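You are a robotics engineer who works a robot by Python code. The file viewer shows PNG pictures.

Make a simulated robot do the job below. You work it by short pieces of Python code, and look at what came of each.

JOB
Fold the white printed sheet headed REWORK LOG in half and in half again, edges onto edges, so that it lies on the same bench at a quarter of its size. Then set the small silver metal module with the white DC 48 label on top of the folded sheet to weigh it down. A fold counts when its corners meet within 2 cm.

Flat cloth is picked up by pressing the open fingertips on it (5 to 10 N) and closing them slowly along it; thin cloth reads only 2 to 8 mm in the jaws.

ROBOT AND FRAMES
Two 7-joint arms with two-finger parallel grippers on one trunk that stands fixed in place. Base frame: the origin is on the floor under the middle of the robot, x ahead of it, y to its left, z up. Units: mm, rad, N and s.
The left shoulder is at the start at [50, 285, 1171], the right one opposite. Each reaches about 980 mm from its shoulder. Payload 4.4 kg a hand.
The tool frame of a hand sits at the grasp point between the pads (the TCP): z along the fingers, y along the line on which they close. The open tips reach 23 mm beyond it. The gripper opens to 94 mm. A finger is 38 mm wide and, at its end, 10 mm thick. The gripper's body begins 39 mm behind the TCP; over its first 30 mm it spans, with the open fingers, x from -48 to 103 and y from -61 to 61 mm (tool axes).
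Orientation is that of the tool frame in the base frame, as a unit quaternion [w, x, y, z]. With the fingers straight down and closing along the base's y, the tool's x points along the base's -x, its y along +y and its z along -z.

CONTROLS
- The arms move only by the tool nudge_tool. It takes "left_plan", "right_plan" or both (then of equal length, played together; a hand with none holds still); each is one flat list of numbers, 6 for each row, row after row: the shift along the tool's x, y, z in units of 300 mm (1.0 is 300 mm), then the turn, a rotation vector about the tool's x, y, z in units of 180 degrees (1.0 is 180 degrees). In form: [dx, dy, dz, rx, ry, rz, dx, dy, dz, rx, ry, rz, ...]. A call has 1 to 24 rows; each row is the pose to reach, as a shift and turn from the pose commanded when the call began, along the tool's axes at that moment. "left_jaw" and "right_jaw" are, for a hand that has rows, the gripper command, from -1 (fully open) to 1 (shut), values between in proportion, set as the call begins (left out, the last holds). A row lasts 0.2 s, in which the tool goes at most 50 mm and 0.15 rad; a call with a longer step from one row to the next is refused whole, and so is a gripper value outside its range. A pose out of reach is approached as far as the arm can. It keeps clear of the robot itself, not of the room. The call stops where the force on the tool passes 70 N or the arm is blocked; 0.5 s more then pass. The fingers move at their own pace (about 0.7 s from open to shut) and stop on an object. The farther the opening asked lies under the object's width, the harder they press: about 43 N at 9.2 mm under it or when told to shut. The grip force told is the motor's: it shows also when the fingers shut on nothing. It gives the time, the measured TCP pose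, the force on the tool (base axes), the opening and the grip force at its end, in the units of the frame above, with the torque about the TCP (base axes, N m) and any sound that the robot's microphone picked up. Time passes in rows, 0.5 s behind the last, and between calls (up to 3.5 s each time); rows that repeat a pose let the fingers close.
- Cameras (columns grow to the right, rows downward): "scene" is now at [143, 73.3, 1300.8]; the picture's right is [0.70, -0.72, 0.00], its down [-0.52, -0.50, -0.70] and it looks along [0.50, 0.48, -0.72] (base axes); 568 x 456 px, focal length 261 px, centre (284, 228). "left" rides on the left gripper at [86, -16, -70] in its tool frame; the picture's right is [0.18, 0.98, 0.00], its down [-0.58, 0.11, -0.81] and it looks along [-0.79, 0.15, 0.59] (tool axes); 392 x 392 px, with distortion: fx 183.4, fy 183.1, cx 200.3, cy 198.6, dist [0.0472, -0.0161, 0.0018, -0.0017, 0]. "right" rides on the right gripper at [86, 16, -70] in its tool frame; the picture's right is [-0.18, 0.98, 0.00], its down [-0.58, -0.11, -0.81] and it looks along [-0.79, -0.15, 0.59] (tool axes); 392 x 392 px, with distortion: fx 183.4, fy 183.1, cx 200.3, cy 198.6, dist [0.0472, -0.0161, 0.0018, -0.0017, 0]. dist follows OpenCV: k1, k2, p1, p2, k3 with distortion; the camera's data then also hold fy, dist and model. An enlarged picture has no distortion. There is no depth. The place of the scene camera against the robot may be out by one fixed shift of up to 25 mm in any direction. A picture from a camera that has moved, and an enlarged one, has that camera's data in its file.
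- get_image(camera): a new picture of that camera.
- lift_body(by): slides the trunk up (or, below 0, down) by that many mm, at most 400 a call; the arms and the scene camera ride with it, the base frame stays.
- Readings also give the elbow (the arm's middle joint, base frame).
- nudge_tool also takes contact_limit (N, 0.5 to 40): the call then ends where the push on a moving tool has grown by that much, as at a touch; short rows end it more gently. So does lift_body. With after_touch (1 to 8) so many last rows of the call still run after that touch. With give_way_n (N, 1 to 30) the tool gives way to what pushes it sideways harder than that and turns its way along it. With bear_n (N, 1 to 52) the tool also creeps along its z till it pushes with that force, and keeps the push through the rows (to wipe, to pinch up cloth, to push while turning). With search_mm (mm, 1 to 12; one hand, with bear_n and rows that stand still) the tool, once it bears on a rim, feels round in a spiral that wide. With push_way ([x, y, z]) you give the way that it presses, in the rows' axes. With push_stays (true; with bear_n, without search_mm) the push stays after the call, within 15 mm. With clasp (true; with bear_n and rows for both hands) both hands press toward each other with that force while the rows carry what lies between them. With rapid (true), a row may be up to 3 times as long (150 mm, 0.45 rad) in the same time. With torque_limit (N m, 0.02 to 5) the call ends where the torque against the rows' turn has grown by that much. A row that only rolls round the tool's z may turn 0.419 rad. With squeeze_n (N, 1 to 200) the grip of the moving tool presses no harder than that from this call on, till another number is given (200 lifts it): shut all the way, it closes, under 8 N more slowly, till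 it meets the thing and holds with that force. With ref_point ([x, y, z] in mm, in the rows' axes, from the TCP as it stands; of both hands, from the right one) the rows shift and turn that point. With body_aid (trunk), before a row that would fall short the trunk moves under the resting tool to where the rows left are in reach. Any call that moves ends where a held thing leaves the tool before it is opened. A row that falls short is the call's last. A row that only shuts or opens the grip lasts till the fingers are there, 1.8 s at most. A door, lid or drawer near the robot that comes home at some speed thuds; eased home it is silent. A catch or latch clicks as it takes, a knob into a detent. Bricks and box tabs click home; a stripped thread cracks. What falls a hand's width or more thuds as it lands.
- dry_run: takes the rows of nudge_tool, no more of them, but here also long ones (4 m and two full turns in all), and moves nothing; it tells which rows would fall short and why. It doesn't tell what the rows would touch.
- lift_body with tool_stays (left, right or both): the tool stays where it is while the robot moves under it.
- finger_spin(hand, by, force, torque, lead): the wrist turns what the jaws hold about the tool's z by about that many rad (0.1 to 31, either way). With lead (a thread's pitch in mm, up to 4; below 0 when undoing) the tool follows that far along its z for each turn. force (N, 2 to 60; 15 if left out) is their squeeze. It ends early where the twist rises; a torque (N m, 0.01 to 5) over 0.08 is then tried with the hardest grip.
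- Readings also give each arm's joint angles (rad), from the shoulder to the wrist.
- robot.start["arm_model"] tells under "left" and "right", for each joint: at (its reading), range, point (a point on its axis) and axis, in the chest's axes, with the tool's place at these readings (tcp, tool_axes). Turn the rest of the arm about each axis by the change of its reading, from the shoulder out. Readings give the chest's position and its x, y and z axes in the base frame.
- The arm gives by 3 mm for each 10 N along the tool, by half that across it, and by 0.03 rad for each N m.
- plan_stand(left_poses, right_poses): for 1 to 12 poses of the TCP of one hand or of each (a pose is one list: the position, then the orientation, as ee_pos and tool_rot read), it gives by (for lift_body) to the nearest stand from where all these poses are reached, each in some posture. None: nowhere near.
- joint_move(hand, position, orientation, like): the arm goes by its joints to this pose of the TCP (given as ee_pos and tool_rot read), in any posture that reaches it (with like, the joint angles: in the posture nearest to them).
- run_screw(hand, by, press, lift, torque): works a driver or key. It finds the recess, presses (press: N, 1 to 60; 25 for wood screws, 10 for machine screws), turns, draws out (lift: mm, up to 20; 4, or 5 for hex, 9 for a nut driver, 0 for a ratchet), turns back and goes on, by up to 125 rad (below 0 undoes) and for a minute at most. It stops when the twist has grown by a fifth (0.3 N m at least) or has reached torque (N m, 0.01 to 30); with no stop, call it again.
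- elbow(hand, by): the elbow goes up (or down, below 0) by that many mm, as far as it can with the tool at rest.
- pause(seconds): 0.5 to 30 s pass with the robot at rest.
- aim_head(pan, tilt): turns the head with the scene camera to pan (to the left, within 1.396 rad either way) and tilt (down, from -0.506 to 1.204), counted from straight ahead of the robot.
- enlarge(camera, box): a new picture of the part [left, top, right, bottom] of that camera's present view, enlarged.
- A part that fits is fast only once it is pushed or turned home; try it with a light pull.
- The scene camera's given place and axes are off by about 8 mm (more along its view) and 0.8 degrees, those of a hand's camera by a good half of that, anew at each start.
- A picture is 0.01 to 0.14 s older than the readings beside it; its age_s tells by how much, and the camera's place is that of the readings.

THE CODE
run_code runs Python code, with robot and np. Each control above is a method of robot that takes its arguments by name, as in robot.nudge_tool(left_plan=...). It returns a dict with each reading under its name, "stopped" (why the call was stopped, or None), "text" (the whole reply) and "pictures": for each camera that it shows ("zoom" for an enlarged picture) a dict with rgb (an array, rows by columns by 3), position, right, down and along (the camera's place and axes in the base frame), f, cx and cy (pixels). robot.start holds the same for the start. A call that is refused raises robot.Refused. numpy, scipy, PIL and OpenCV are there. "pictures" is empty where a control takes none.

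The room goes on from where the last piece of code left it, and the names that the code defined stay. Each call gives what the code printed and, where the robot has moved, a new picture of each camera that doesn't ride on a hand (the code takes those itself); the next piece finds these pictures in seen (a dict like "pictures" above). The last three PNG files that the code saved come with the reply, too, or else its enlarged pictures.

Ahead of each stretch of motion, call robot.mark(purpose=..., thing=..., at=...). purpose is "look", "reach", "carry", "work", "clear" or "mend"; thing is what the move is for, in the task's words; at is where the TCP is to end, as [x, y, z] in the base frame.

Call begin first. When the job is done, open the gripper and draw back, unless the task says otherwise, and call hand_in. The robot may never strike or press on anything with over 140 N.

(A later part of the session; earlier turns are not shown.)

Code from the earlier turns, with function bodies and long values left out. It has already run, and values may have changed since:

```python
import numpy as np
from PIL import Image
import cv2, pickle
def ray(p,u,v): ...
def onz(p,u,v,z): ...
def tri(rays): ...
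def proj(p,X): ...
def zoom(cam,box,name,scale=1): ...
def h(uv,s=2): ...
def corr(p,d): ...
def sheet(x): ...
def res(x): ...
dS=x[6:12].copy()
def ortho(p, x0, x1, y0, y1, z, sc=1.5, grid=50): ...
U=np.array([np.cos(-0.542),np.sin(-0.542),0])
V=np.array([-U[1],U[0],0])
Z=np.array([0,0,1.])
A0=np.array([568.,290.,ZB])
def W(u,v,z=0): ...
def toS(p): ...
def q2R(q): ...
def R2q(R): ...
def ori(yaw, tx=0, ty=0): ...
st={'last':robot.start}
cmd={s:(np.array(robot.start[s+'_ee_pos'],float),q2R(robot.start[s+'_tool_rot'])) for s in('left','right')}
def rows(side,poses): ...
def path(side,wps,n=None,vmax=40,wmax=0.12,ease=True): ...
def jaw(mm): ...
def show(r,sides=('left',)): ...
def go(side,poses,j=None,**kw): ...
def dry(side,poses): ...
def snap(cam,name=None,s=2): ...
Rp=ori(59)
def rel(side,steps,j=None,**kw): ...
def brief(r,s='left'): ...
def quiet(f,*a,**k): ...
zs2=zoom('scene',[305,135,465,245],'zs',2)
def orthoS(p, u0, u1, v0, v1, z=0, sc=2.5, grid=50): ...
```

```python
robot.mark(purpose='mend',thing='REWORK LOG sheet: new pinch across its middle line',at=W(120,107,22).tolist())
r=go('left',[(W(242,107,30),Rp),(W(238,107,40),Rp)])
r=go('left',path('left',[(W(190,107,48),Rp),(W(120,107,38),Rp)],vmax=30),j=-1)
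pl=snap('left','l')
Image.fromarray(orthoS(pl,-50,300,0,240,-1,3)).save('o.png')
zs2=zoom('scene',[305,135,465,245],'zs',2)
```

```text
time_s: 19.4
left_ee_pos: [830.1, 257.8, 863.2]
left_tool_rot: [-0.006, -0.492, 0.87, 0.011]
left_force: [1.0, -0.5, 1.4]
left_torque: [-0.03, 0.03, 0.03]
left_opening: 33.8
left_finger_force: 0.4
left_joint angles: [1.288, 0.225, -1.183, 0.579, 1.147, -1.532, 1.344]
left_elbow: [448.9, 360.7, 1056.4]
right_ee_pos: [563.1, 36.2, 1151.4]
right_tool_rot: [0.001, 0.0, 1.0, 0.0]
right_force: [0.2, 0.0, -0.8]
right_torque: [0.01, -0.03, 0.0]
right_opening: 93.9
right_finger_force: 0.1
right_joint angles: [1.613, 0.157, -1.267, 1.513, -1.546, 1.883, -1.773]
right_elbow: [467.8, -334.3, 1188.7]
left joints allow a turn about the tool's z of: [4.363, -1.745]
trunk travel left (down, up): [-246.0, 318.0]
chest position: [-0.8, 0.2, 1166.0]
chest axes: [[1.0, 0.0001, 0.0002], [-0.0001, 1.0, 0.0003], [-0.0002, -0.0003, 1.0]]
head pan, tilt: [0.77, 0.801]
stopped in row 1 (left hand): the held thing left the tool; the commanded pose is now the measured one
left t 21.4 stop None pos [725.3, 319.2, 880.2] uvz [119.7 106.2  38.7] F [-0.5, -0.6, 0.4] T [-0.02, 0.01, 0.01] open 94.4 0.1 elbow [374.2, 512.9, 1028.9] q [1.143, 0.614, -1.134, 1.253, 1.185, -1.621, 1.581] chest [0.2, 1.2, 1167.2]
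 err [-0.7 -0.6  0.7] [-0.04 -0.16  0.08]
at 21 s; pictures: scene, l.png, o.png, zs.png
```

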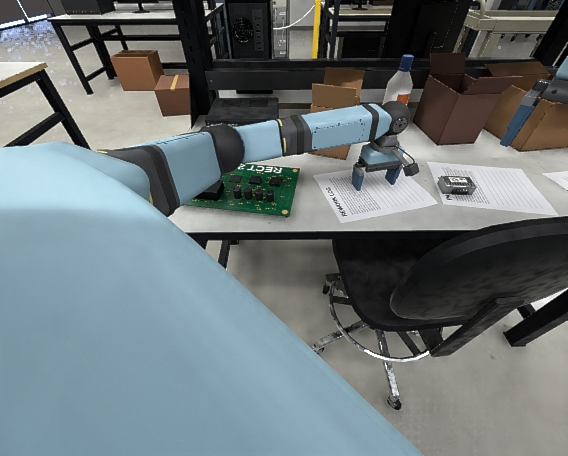

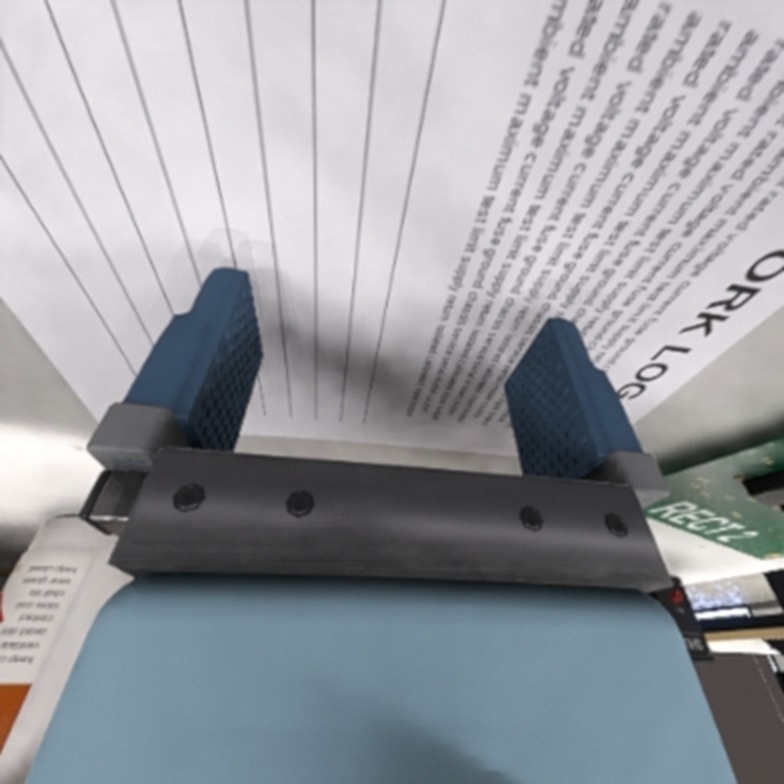

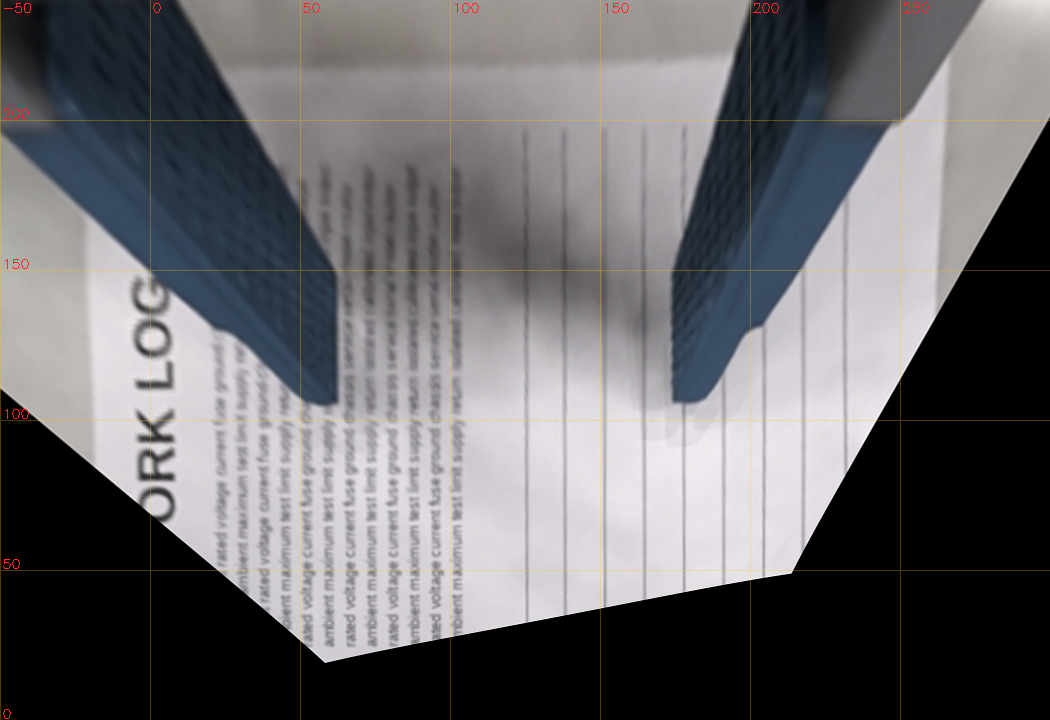

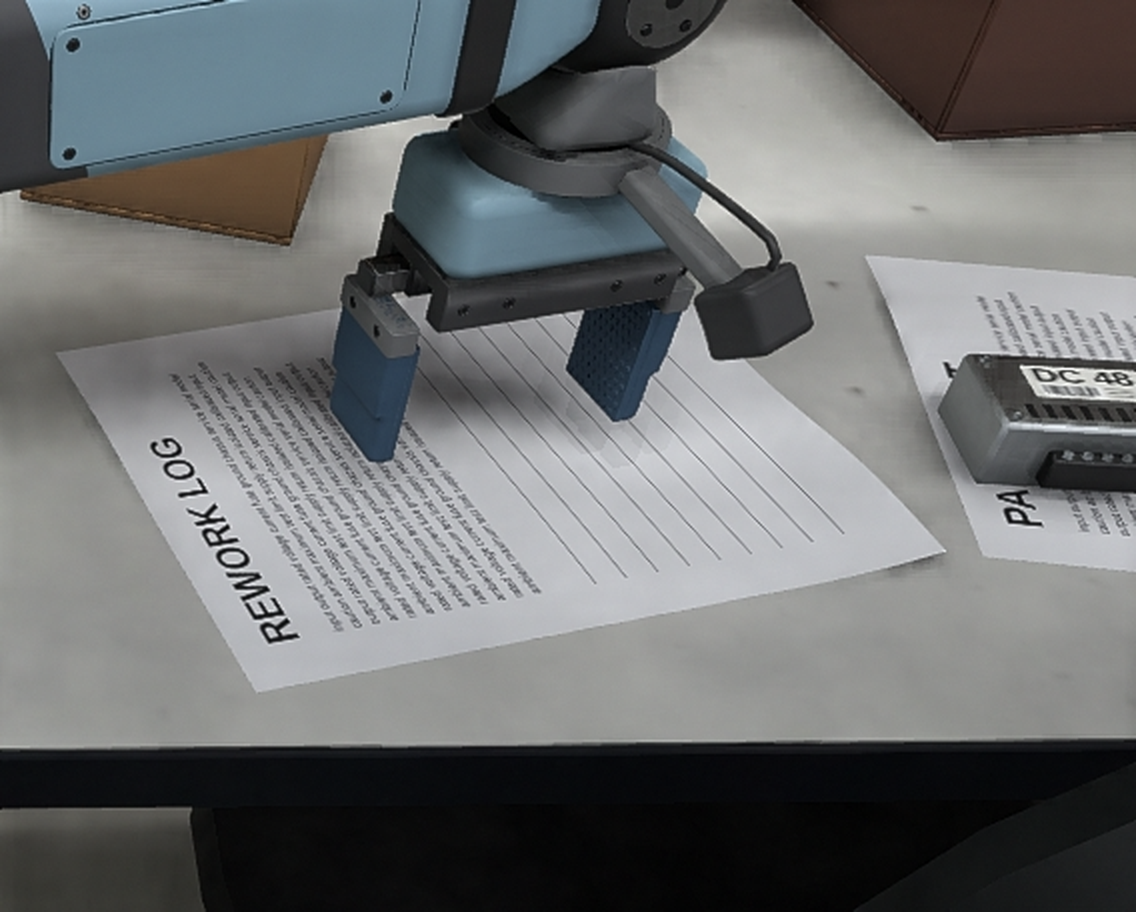

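```python
robot.mark(purpose='work',thing='REWORK LOG sheet: pinch up the first fold',at=W(119.5,107.5,22).tolist())
r=quiet(go,'left',[(W(119.8,108,z),Rp) for z in (30,25,23)]+[(W(119.8,108,23),Rp)]*3,bear_n=12)
print(np.degrees((q2R(r['left_tool_rot'])*Rp.inv()).as_rotvec())@np.array([U,V,Z]).T)
r=quiet(rel,'left',[(Z*0,Z*0)]*3,jaw(80),bear_n=12)
pl=snap('left','l')
zs2=zoom('scene',[305,135,465,245],'zs',2)
```

```text
>> uvz [120.3 107.8  22.7] F uvz [-1.17  0.41 15.31] T uvz [-0.031  0.11   0.   ] open 93.7 0.0 stop None
[0.15612577 0.04345693 0.07756447]
>> uvz [120.3 107.5  22.7] F uvz [-0.27  0.41 11.59] T uvz [-0.079  0.151  0.03 ] open 79.3 0.0 stop None
at 25 s; pictures: scene, l.png, zs.png
```

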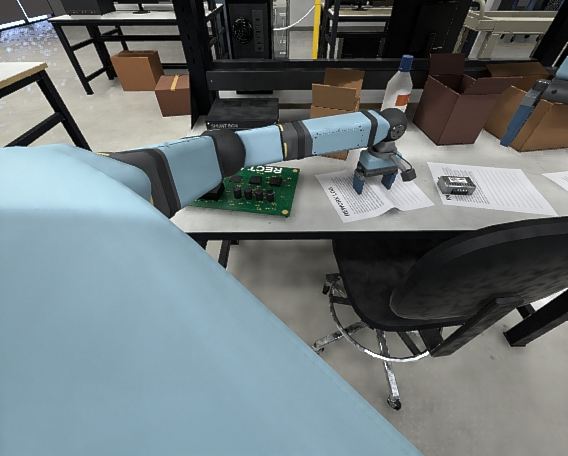

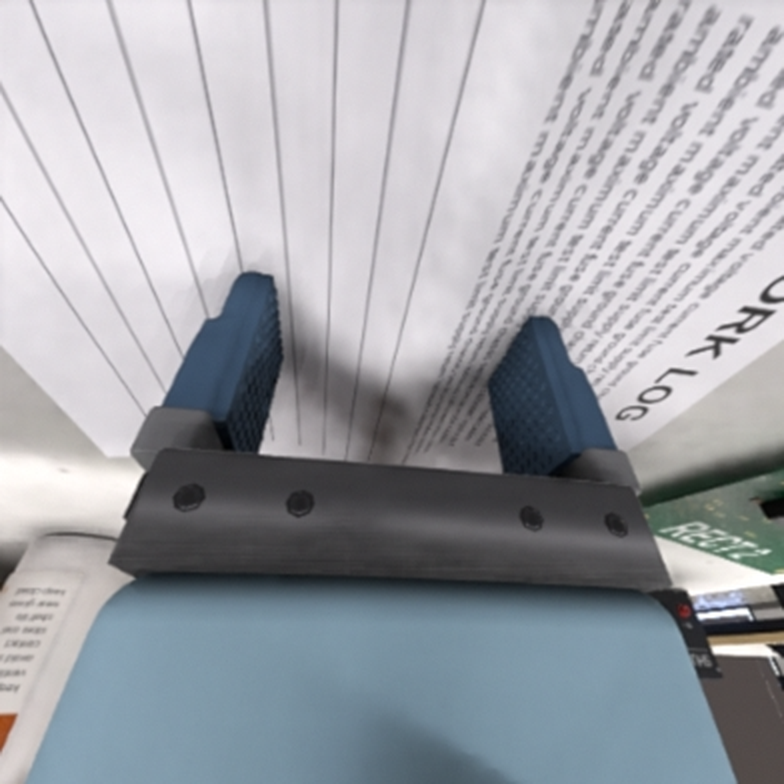

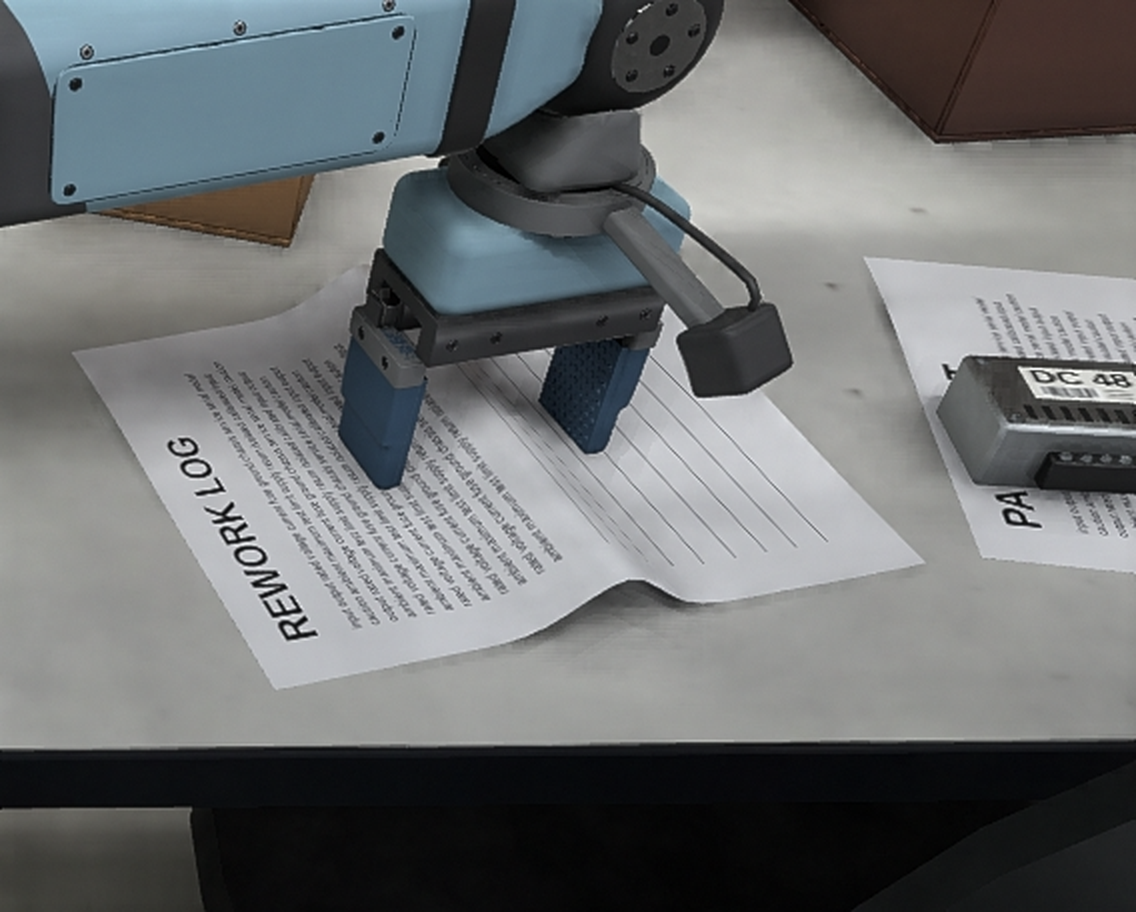

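```python
r=quiet(rel,'left',[(Z*0,Z*0)]*4,jaw(40),bear_n=11)
pl=snap('left','l')
zs2=zoom('scene',[305,135,465,245],'zs',2)
zr=zoom('right',[212,0,392,180],'zr',2)
```

```text
>> uvz [120.1 107.3  22.7] F uvz [-0.4   0.43 11.19] T uvz [-0.069  0.134  0.03 ] open 40.4 1.2 stop None
at 28 s; pictures: scene, l.png, zs.png, zr.png
```

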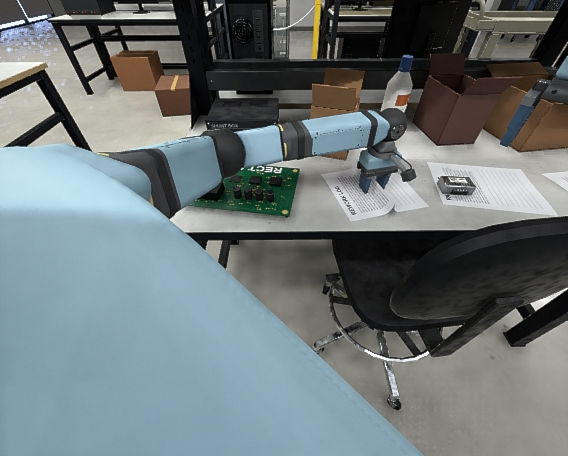

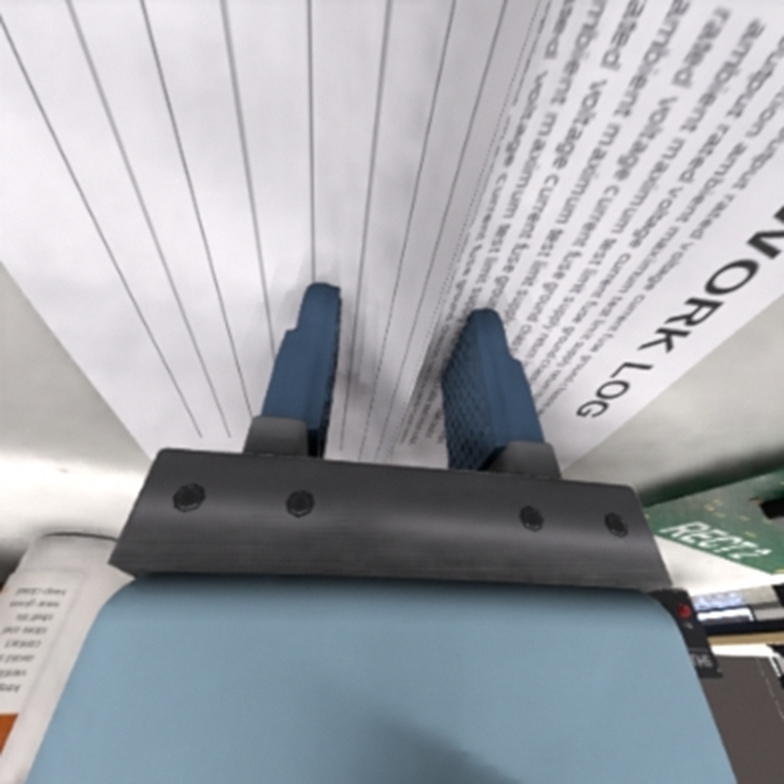

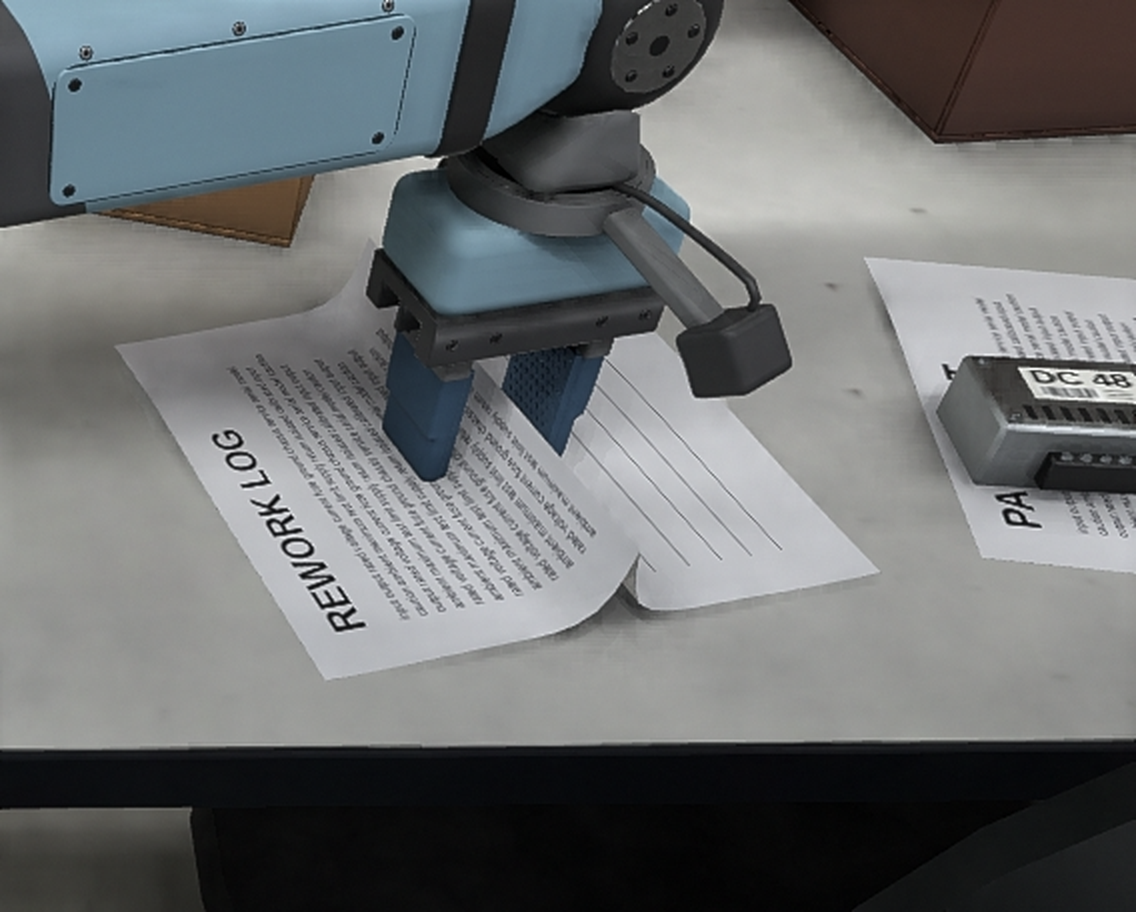

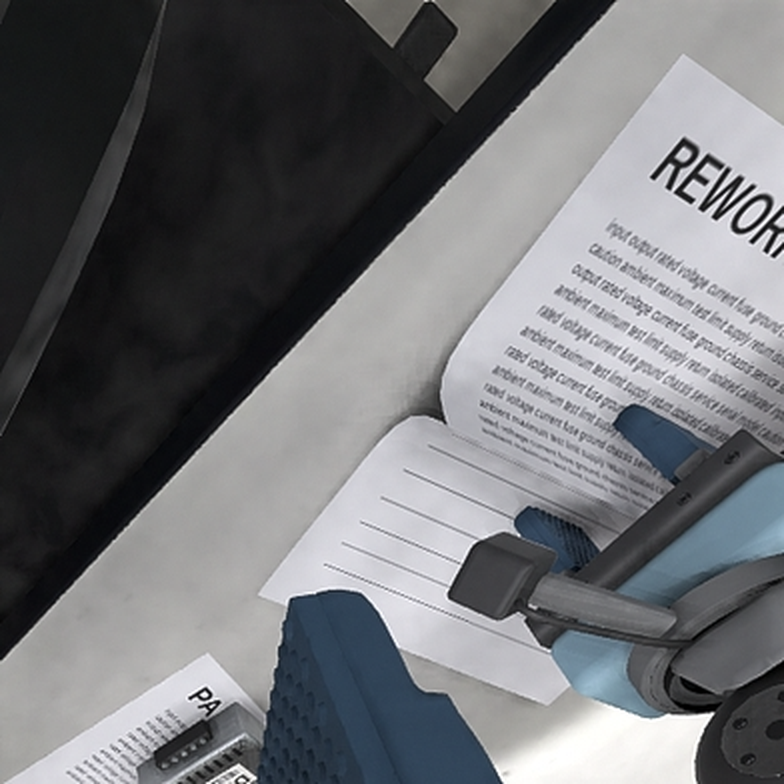

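```python
zs5=zoom('scene',[375,190,415,222],'zs',2)
zr5=zoom('right',[285,68,345,128],'zr',2)
zl5=zoom('left',[170,20,300,150],'zl',2)
```

```text
at 28 s; pictures: zs.png, zr.png, zl.png
```

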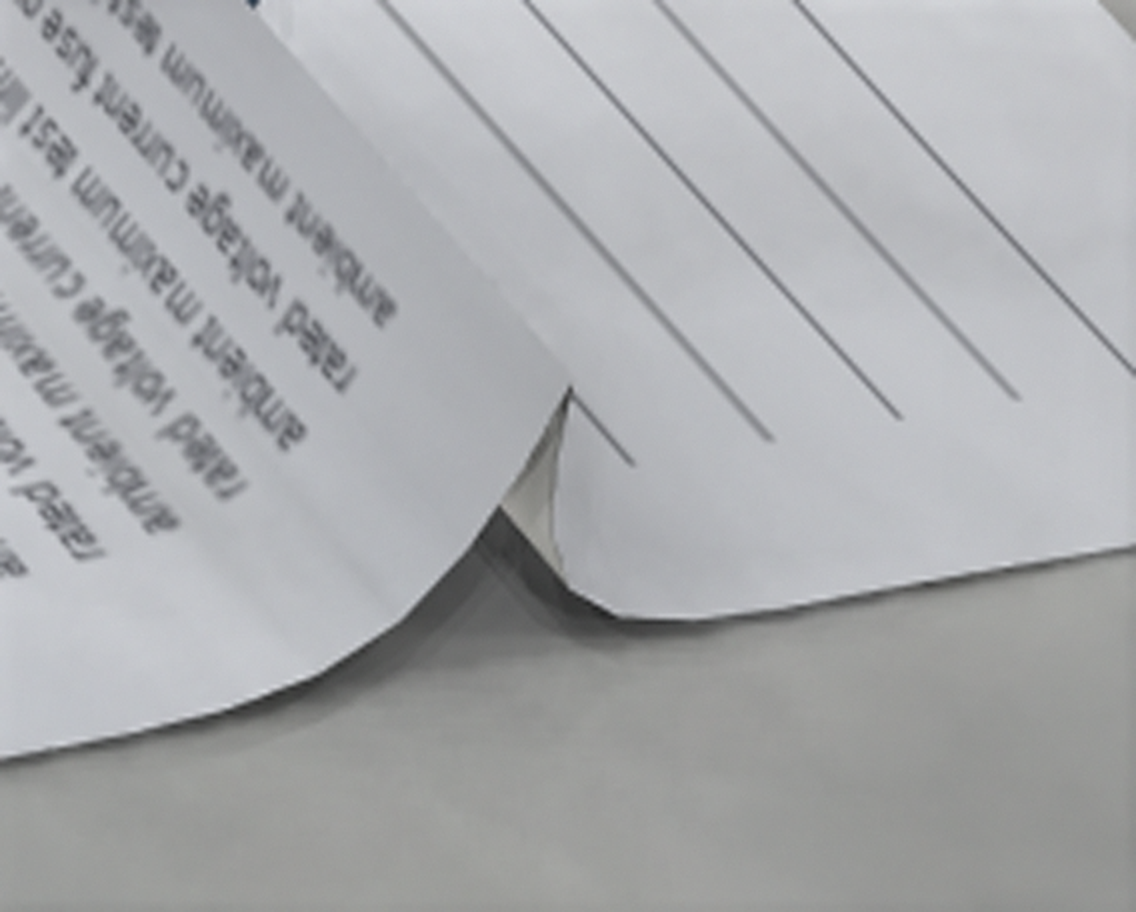

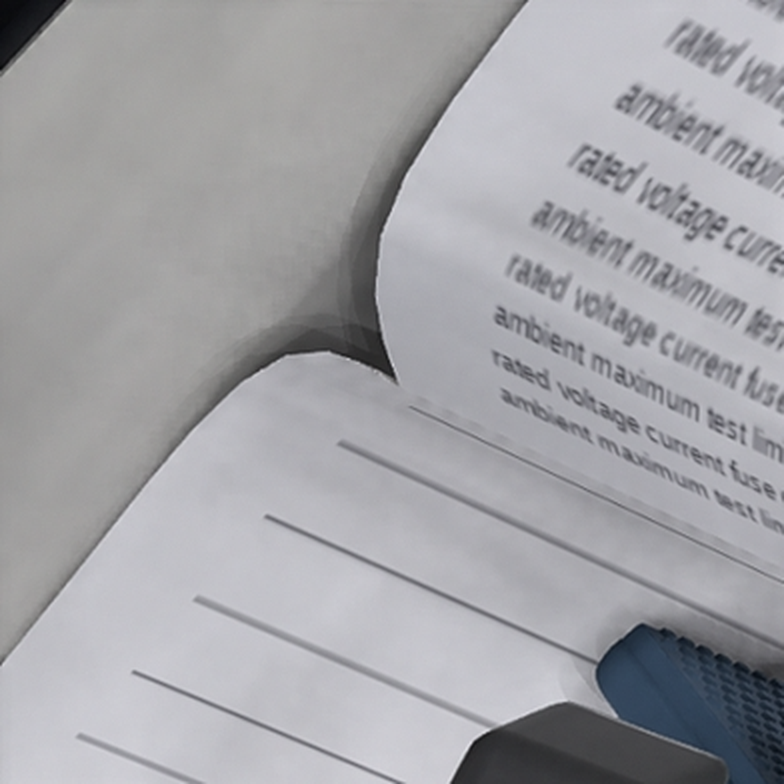

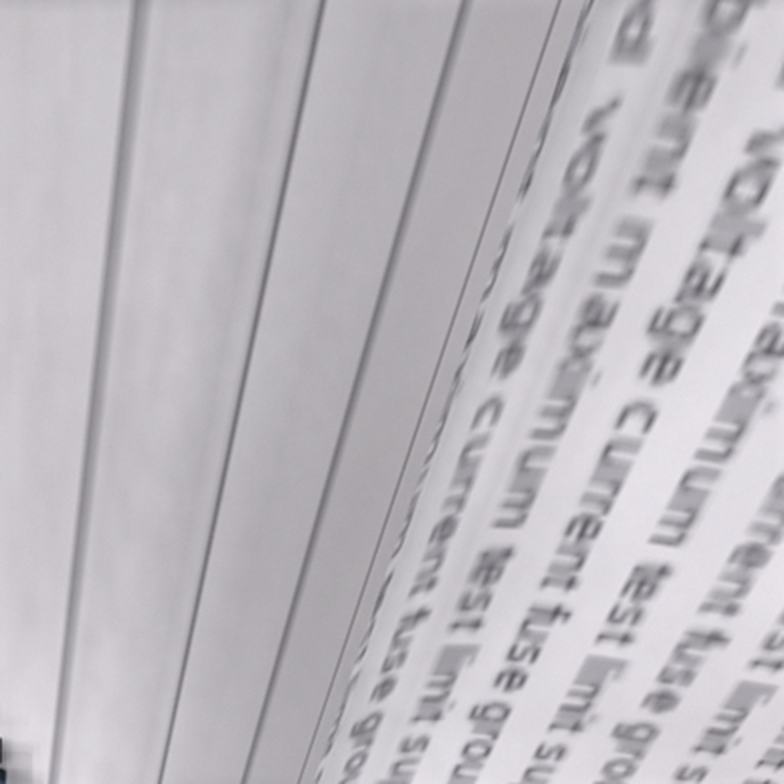

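```python
r=quiet(rel,'left',[(Z*4,Z*0),(Z*9,Z*0),(Z*11,Z*0),(Z*11,Z*0),(Z*11,Z*0)],1,squeeze_n=200)
pl=snap('left','l')
zs2=zoom('scene',[305,135,465,245],'zs',2)
```

```text
>> uvz [122.  108.2  26.6] F uvz [-0.07  0.03  0.01] T uvz [0.   0.   0.01] open 1.8 3.9 stop None
at 29 s; pictures: scene, l.png, zs.png
```

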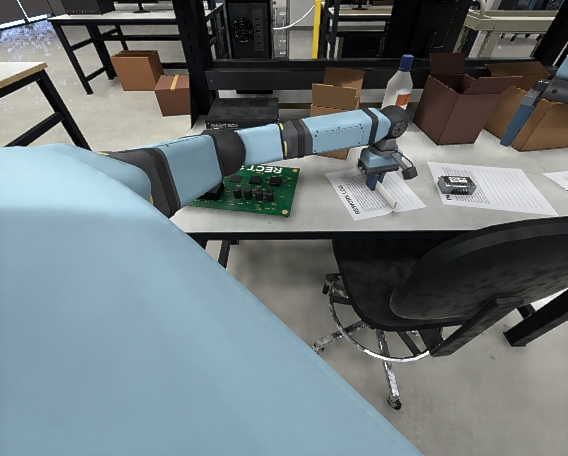

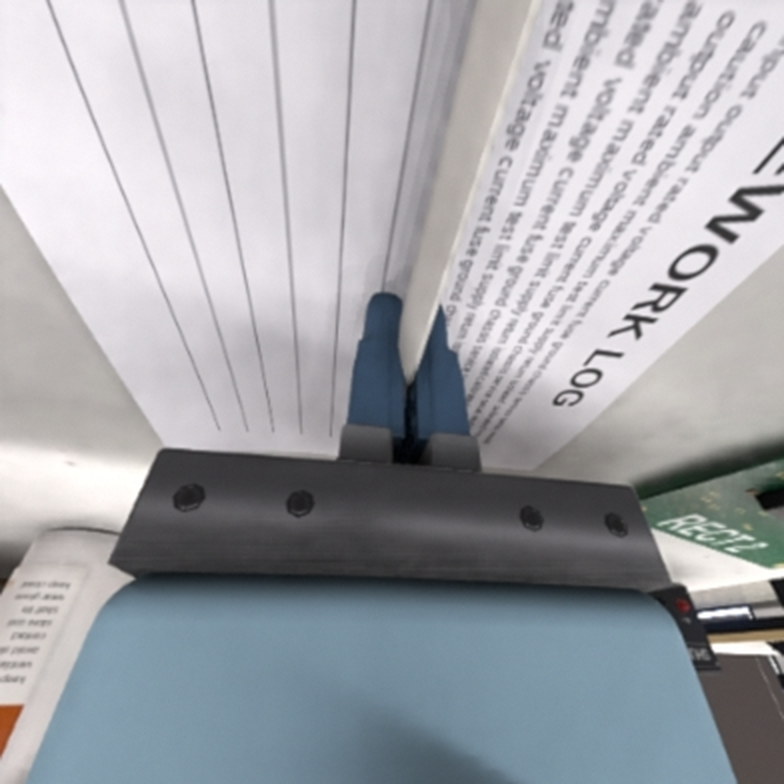

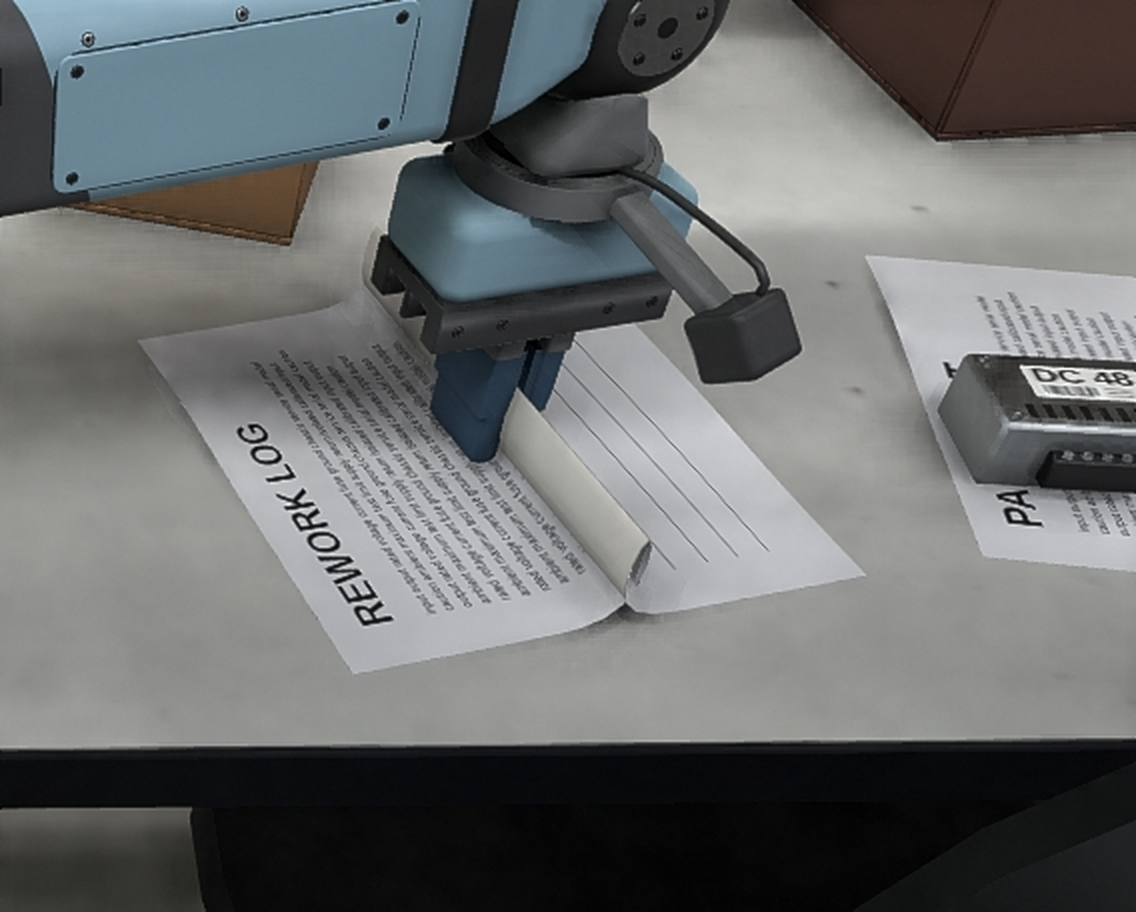

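```python
robot.mark(purpose='work',thing='REWORK LOG sheet: first fold, lift the crease',at=W(110,100,150).tolist())
r=go('left',path('left',[(W(120,107,60),Rp),(W(110,100,150),Rp)],vmax=18))
pl=snap('left','l')
zs2=zoom('scene',[305,105,465,235],'zs',2)
zr=zoom('right',[212,20,392,200],'zr',2)
```

```text
left t 31.7 stop None pos [715.6, 319.6, 986.4] uvz [111.2 101.5 144.9] F [-0.1, 0.1, -0.6] T [0.0, 0.01, -0.02] open 1.8 4.3 elbow [383.3, 524.2, 1065.0] q [1.248, 0.648, -1.075, 1.347, 1.248, -1.794, 1.628] chest [0.8, -0.1, 1166.8]
 err [ 1.8  0.7 -5.1] [0.   0.   0.08]
at 33 s; pictures: scene, l.png, zs.png, zr.png
```

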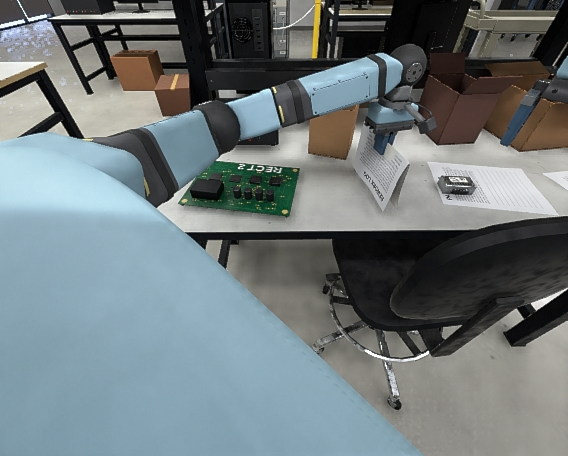

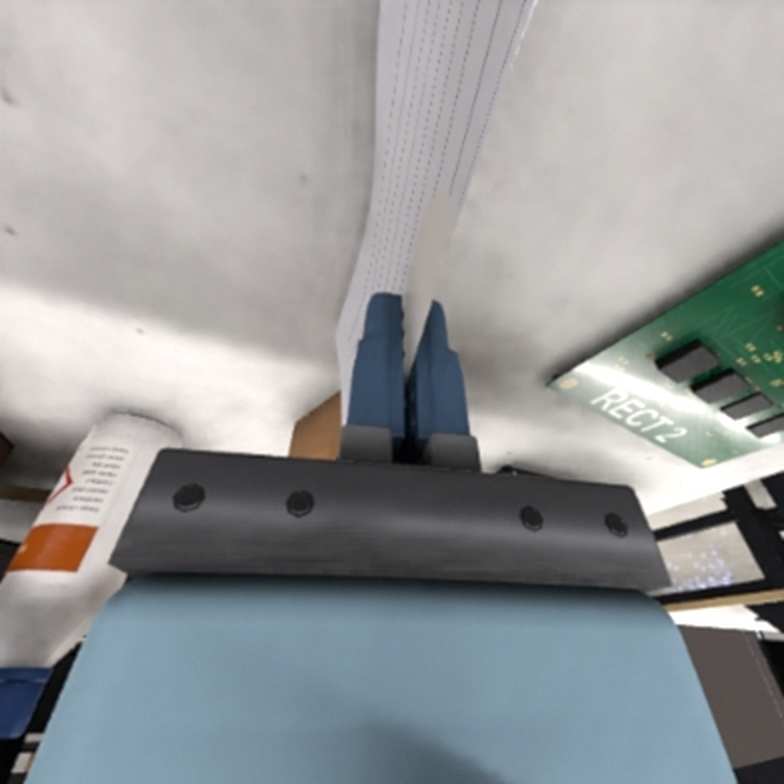

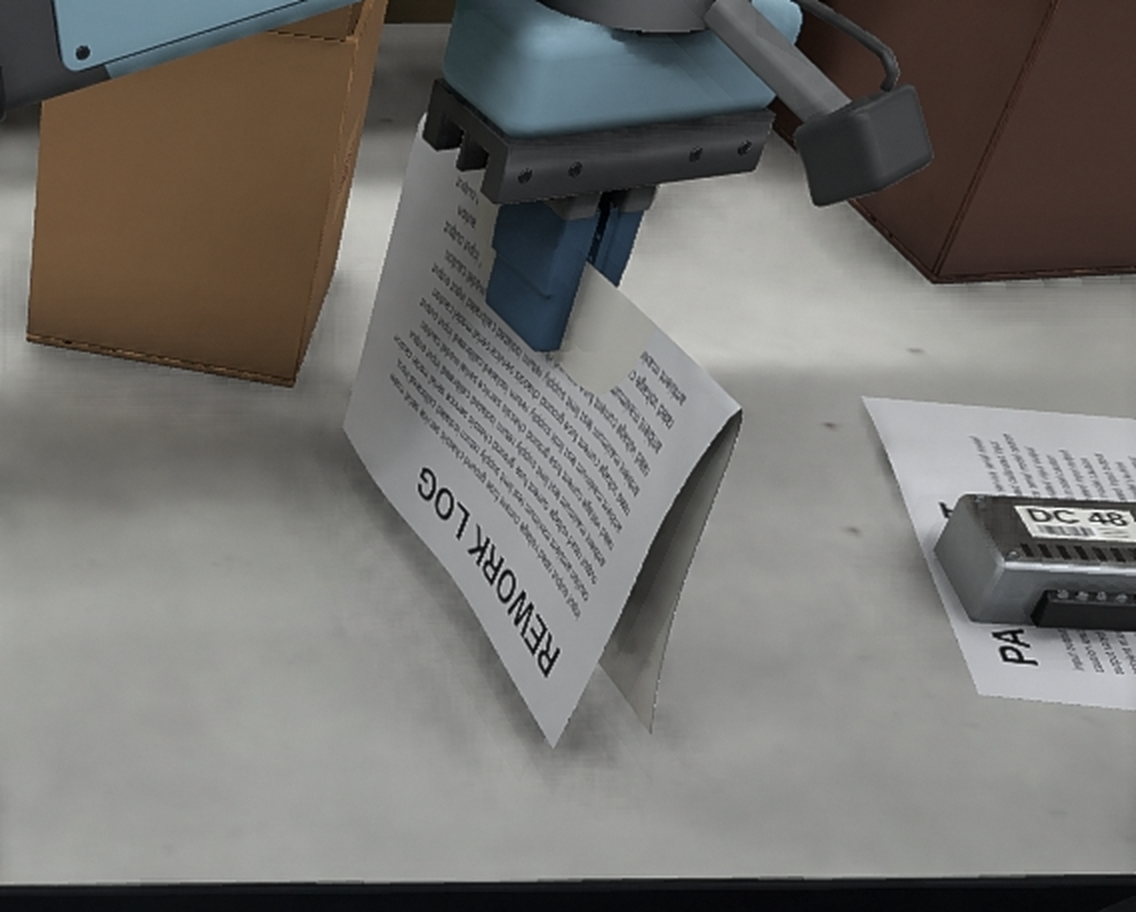

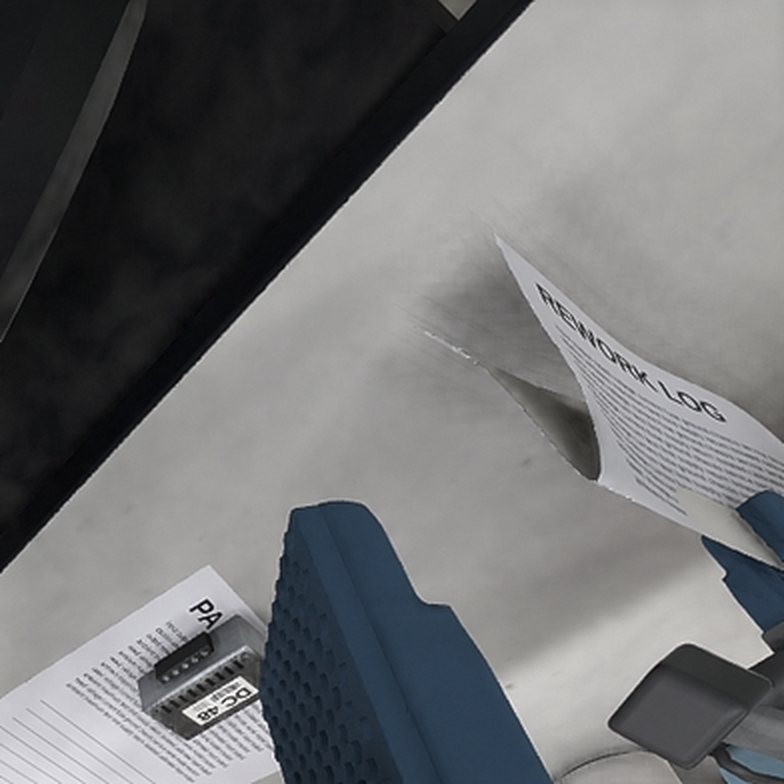

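```python
def sync(side,r=None):
    r=r or st['last'];cmd[side]=(np.array(r[side+'_ee_pos'],float),q2R(r[side+'_tool_rot']))
sync('left')
print(ori(59,45).apply([0,0,1])@np.array([U,V,Z]).T)
robot.mark(purpose='work',thing='REWORK LOG sheet: lay the first fold flat',at=W(52,100,36).tolist())
pp=path('left',[(W(120,100,141),ori(59,28)),(W(94,100,100),ori(59,43)),(W(74,100,70),ori(59,45))],vmax=18,wmax=0.085)
dry('left',pp+[(W(52,100,36),ori(59,45))])
r=go('left',pp)
pl=snap('left','l')
zs2=zoom('scene',[305,115,465,245],'zs',2)
zr=zoom('right',[212,0,392,180],'zr',2)
```

```text
[ 7.07106463e-01  6.70288961e-04 -7.07106781e-01]
every row is in reach
left t 35.6 stop None pos [682.5, 336.3, 911.5] uvz [74.2 98.7 70. ] F [0.6, 1.0, 0.2] T [-0.03, -0.01, -0.04] open 1.8 4.3 elbow [247.0, 610.1, 991.3] q [0.801, 0.927, -0.866, 1.726, 1.089, -0.895, 1.663] chest [0.8, 0.0, 1167.0]
 err [-0.5 -1.2  0. ] [-0.16  0.16 -0.25]
at 36 s; pictures: scene, l.png, zs.png, zr.png
```

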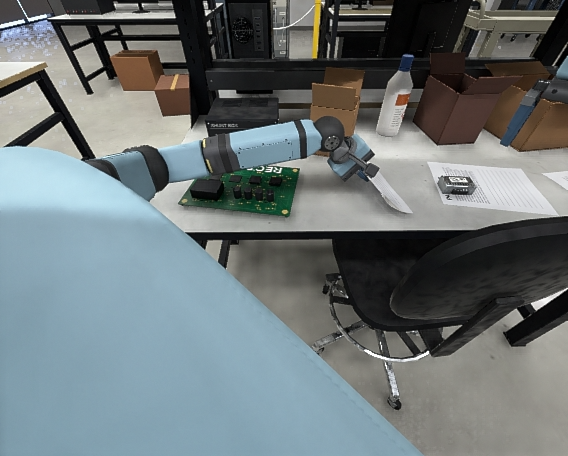

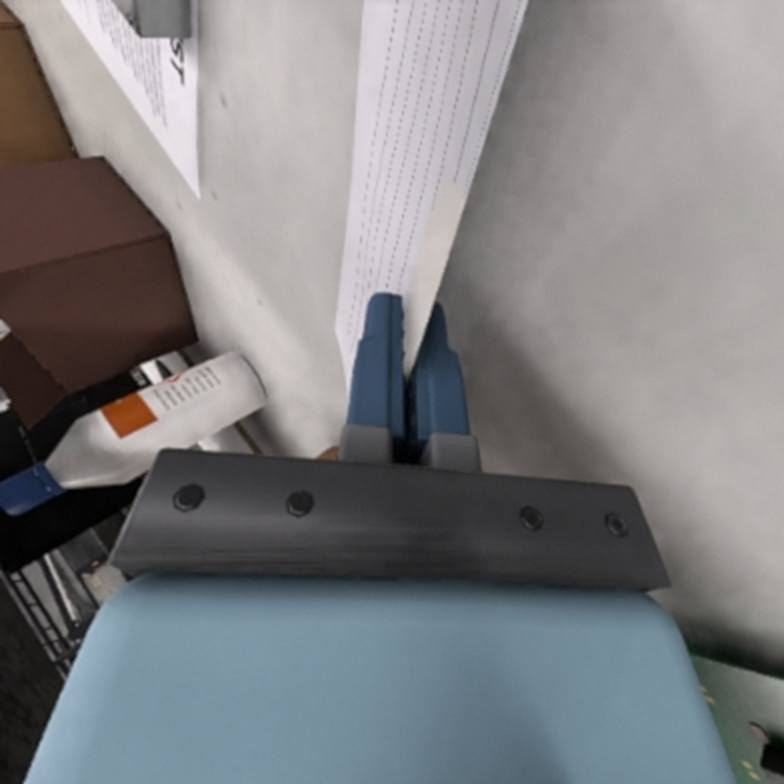

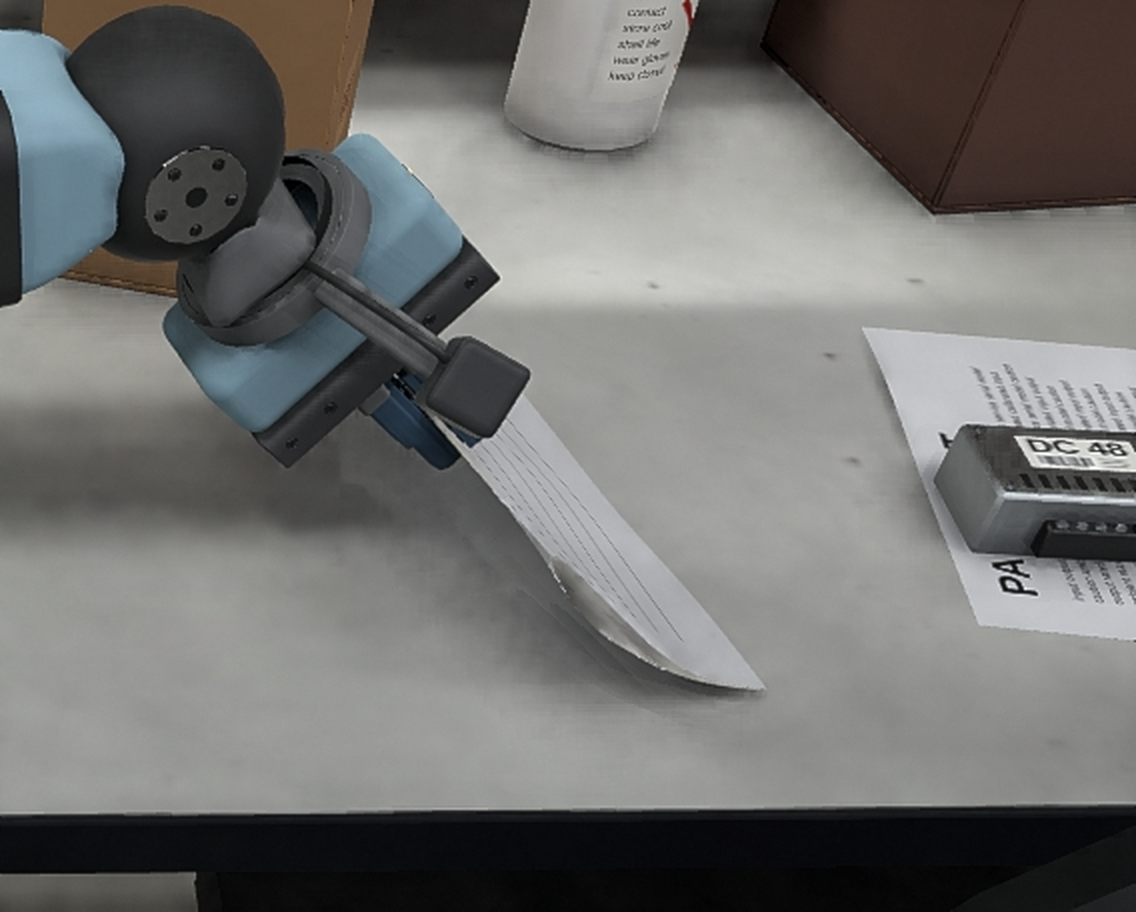

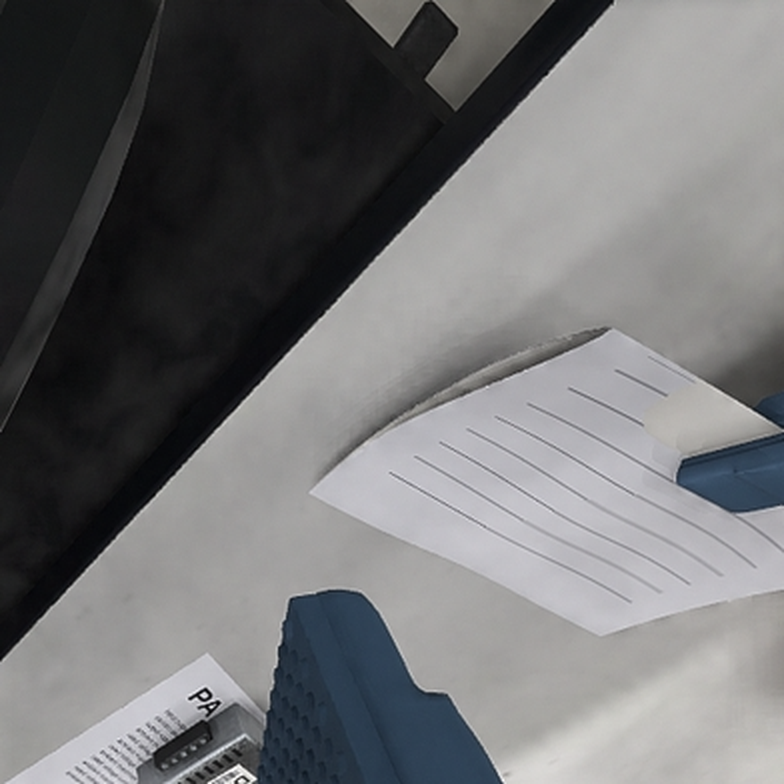

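```python
r=go('left',path('left',[(W(57,100,45),ori(59,45))],n=4))
robot.mark(purpose='clear',thing='REWORK LOG sheet, folded once',at=W(10,100,85).tolist())
r=go('left',[(W(56,100,47),ori(59,45)),(W(54,100,49),ori(59,45))],j=jaw(30))
r=go('left',path('left',[(W(22,100,56),ori(59,38)),(W(14,98,90),ori(55,20))],vmax=20,wmax=0.1))
pl=snap('left','l')
zs2=zoom('scene',[305,115,465,245],'zs',2)
zr=zoom('right',[212,0,392,180],'zr',2)
```

```text
left t 37.2 stop None pos [667.3, 345.8, 885.3] uvz [56.3 99.  43.8] F [0.2, 0.7, -0.6] T [0.01, 0.03, 0.0] open 1.8 4.1 elbow [228.5, 623.8, 989.8] q [0.742, 0.956, -0.864, 1.744, 1.077, -0.843, 1.658] chest [0.9, -0.1, 1167.0]
 err [-1.1 -0.5 -1.2] [-0.14  0.34 -0.17]
left t 38.0 stop None pos [664.5, 347.4, 890.3] uvz [53.1 99.  48.8] F [1.3, 0.0, 0.1] T [-0.01, 0.01, -0.01] open 30.0 0.1 elbow [230.0, 623.5, 986.9] q [0.742, 0.965, -0.86, 1.752, 1.082, -0.846, 1.66] chest [0.7, -0.1, 1167.0]
 err [-1.3 -0.4 -0.2] [-0.14  0.34 -0.17]
left t 40.5 stop None pos [628.8, 366.9, 930.5] uvz [12.4 97.2 89. ] F [0.0, -0.6, 0.6] T [0.04, 0.0, 0.0] open 30.0 0.0 elbow [256.6, 624.7, 1029.8] q [0.946, 0.979, -0.942, 1.763, 1.246, -1.37, 1.613] chest [0.2, 0.1, 1165.4]
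 err [-1.7  0.2 -1. ] [ 0.06  0.16 -0.11]
at 40 s; pictures: scene, l.png, zs.png, zr.png
```

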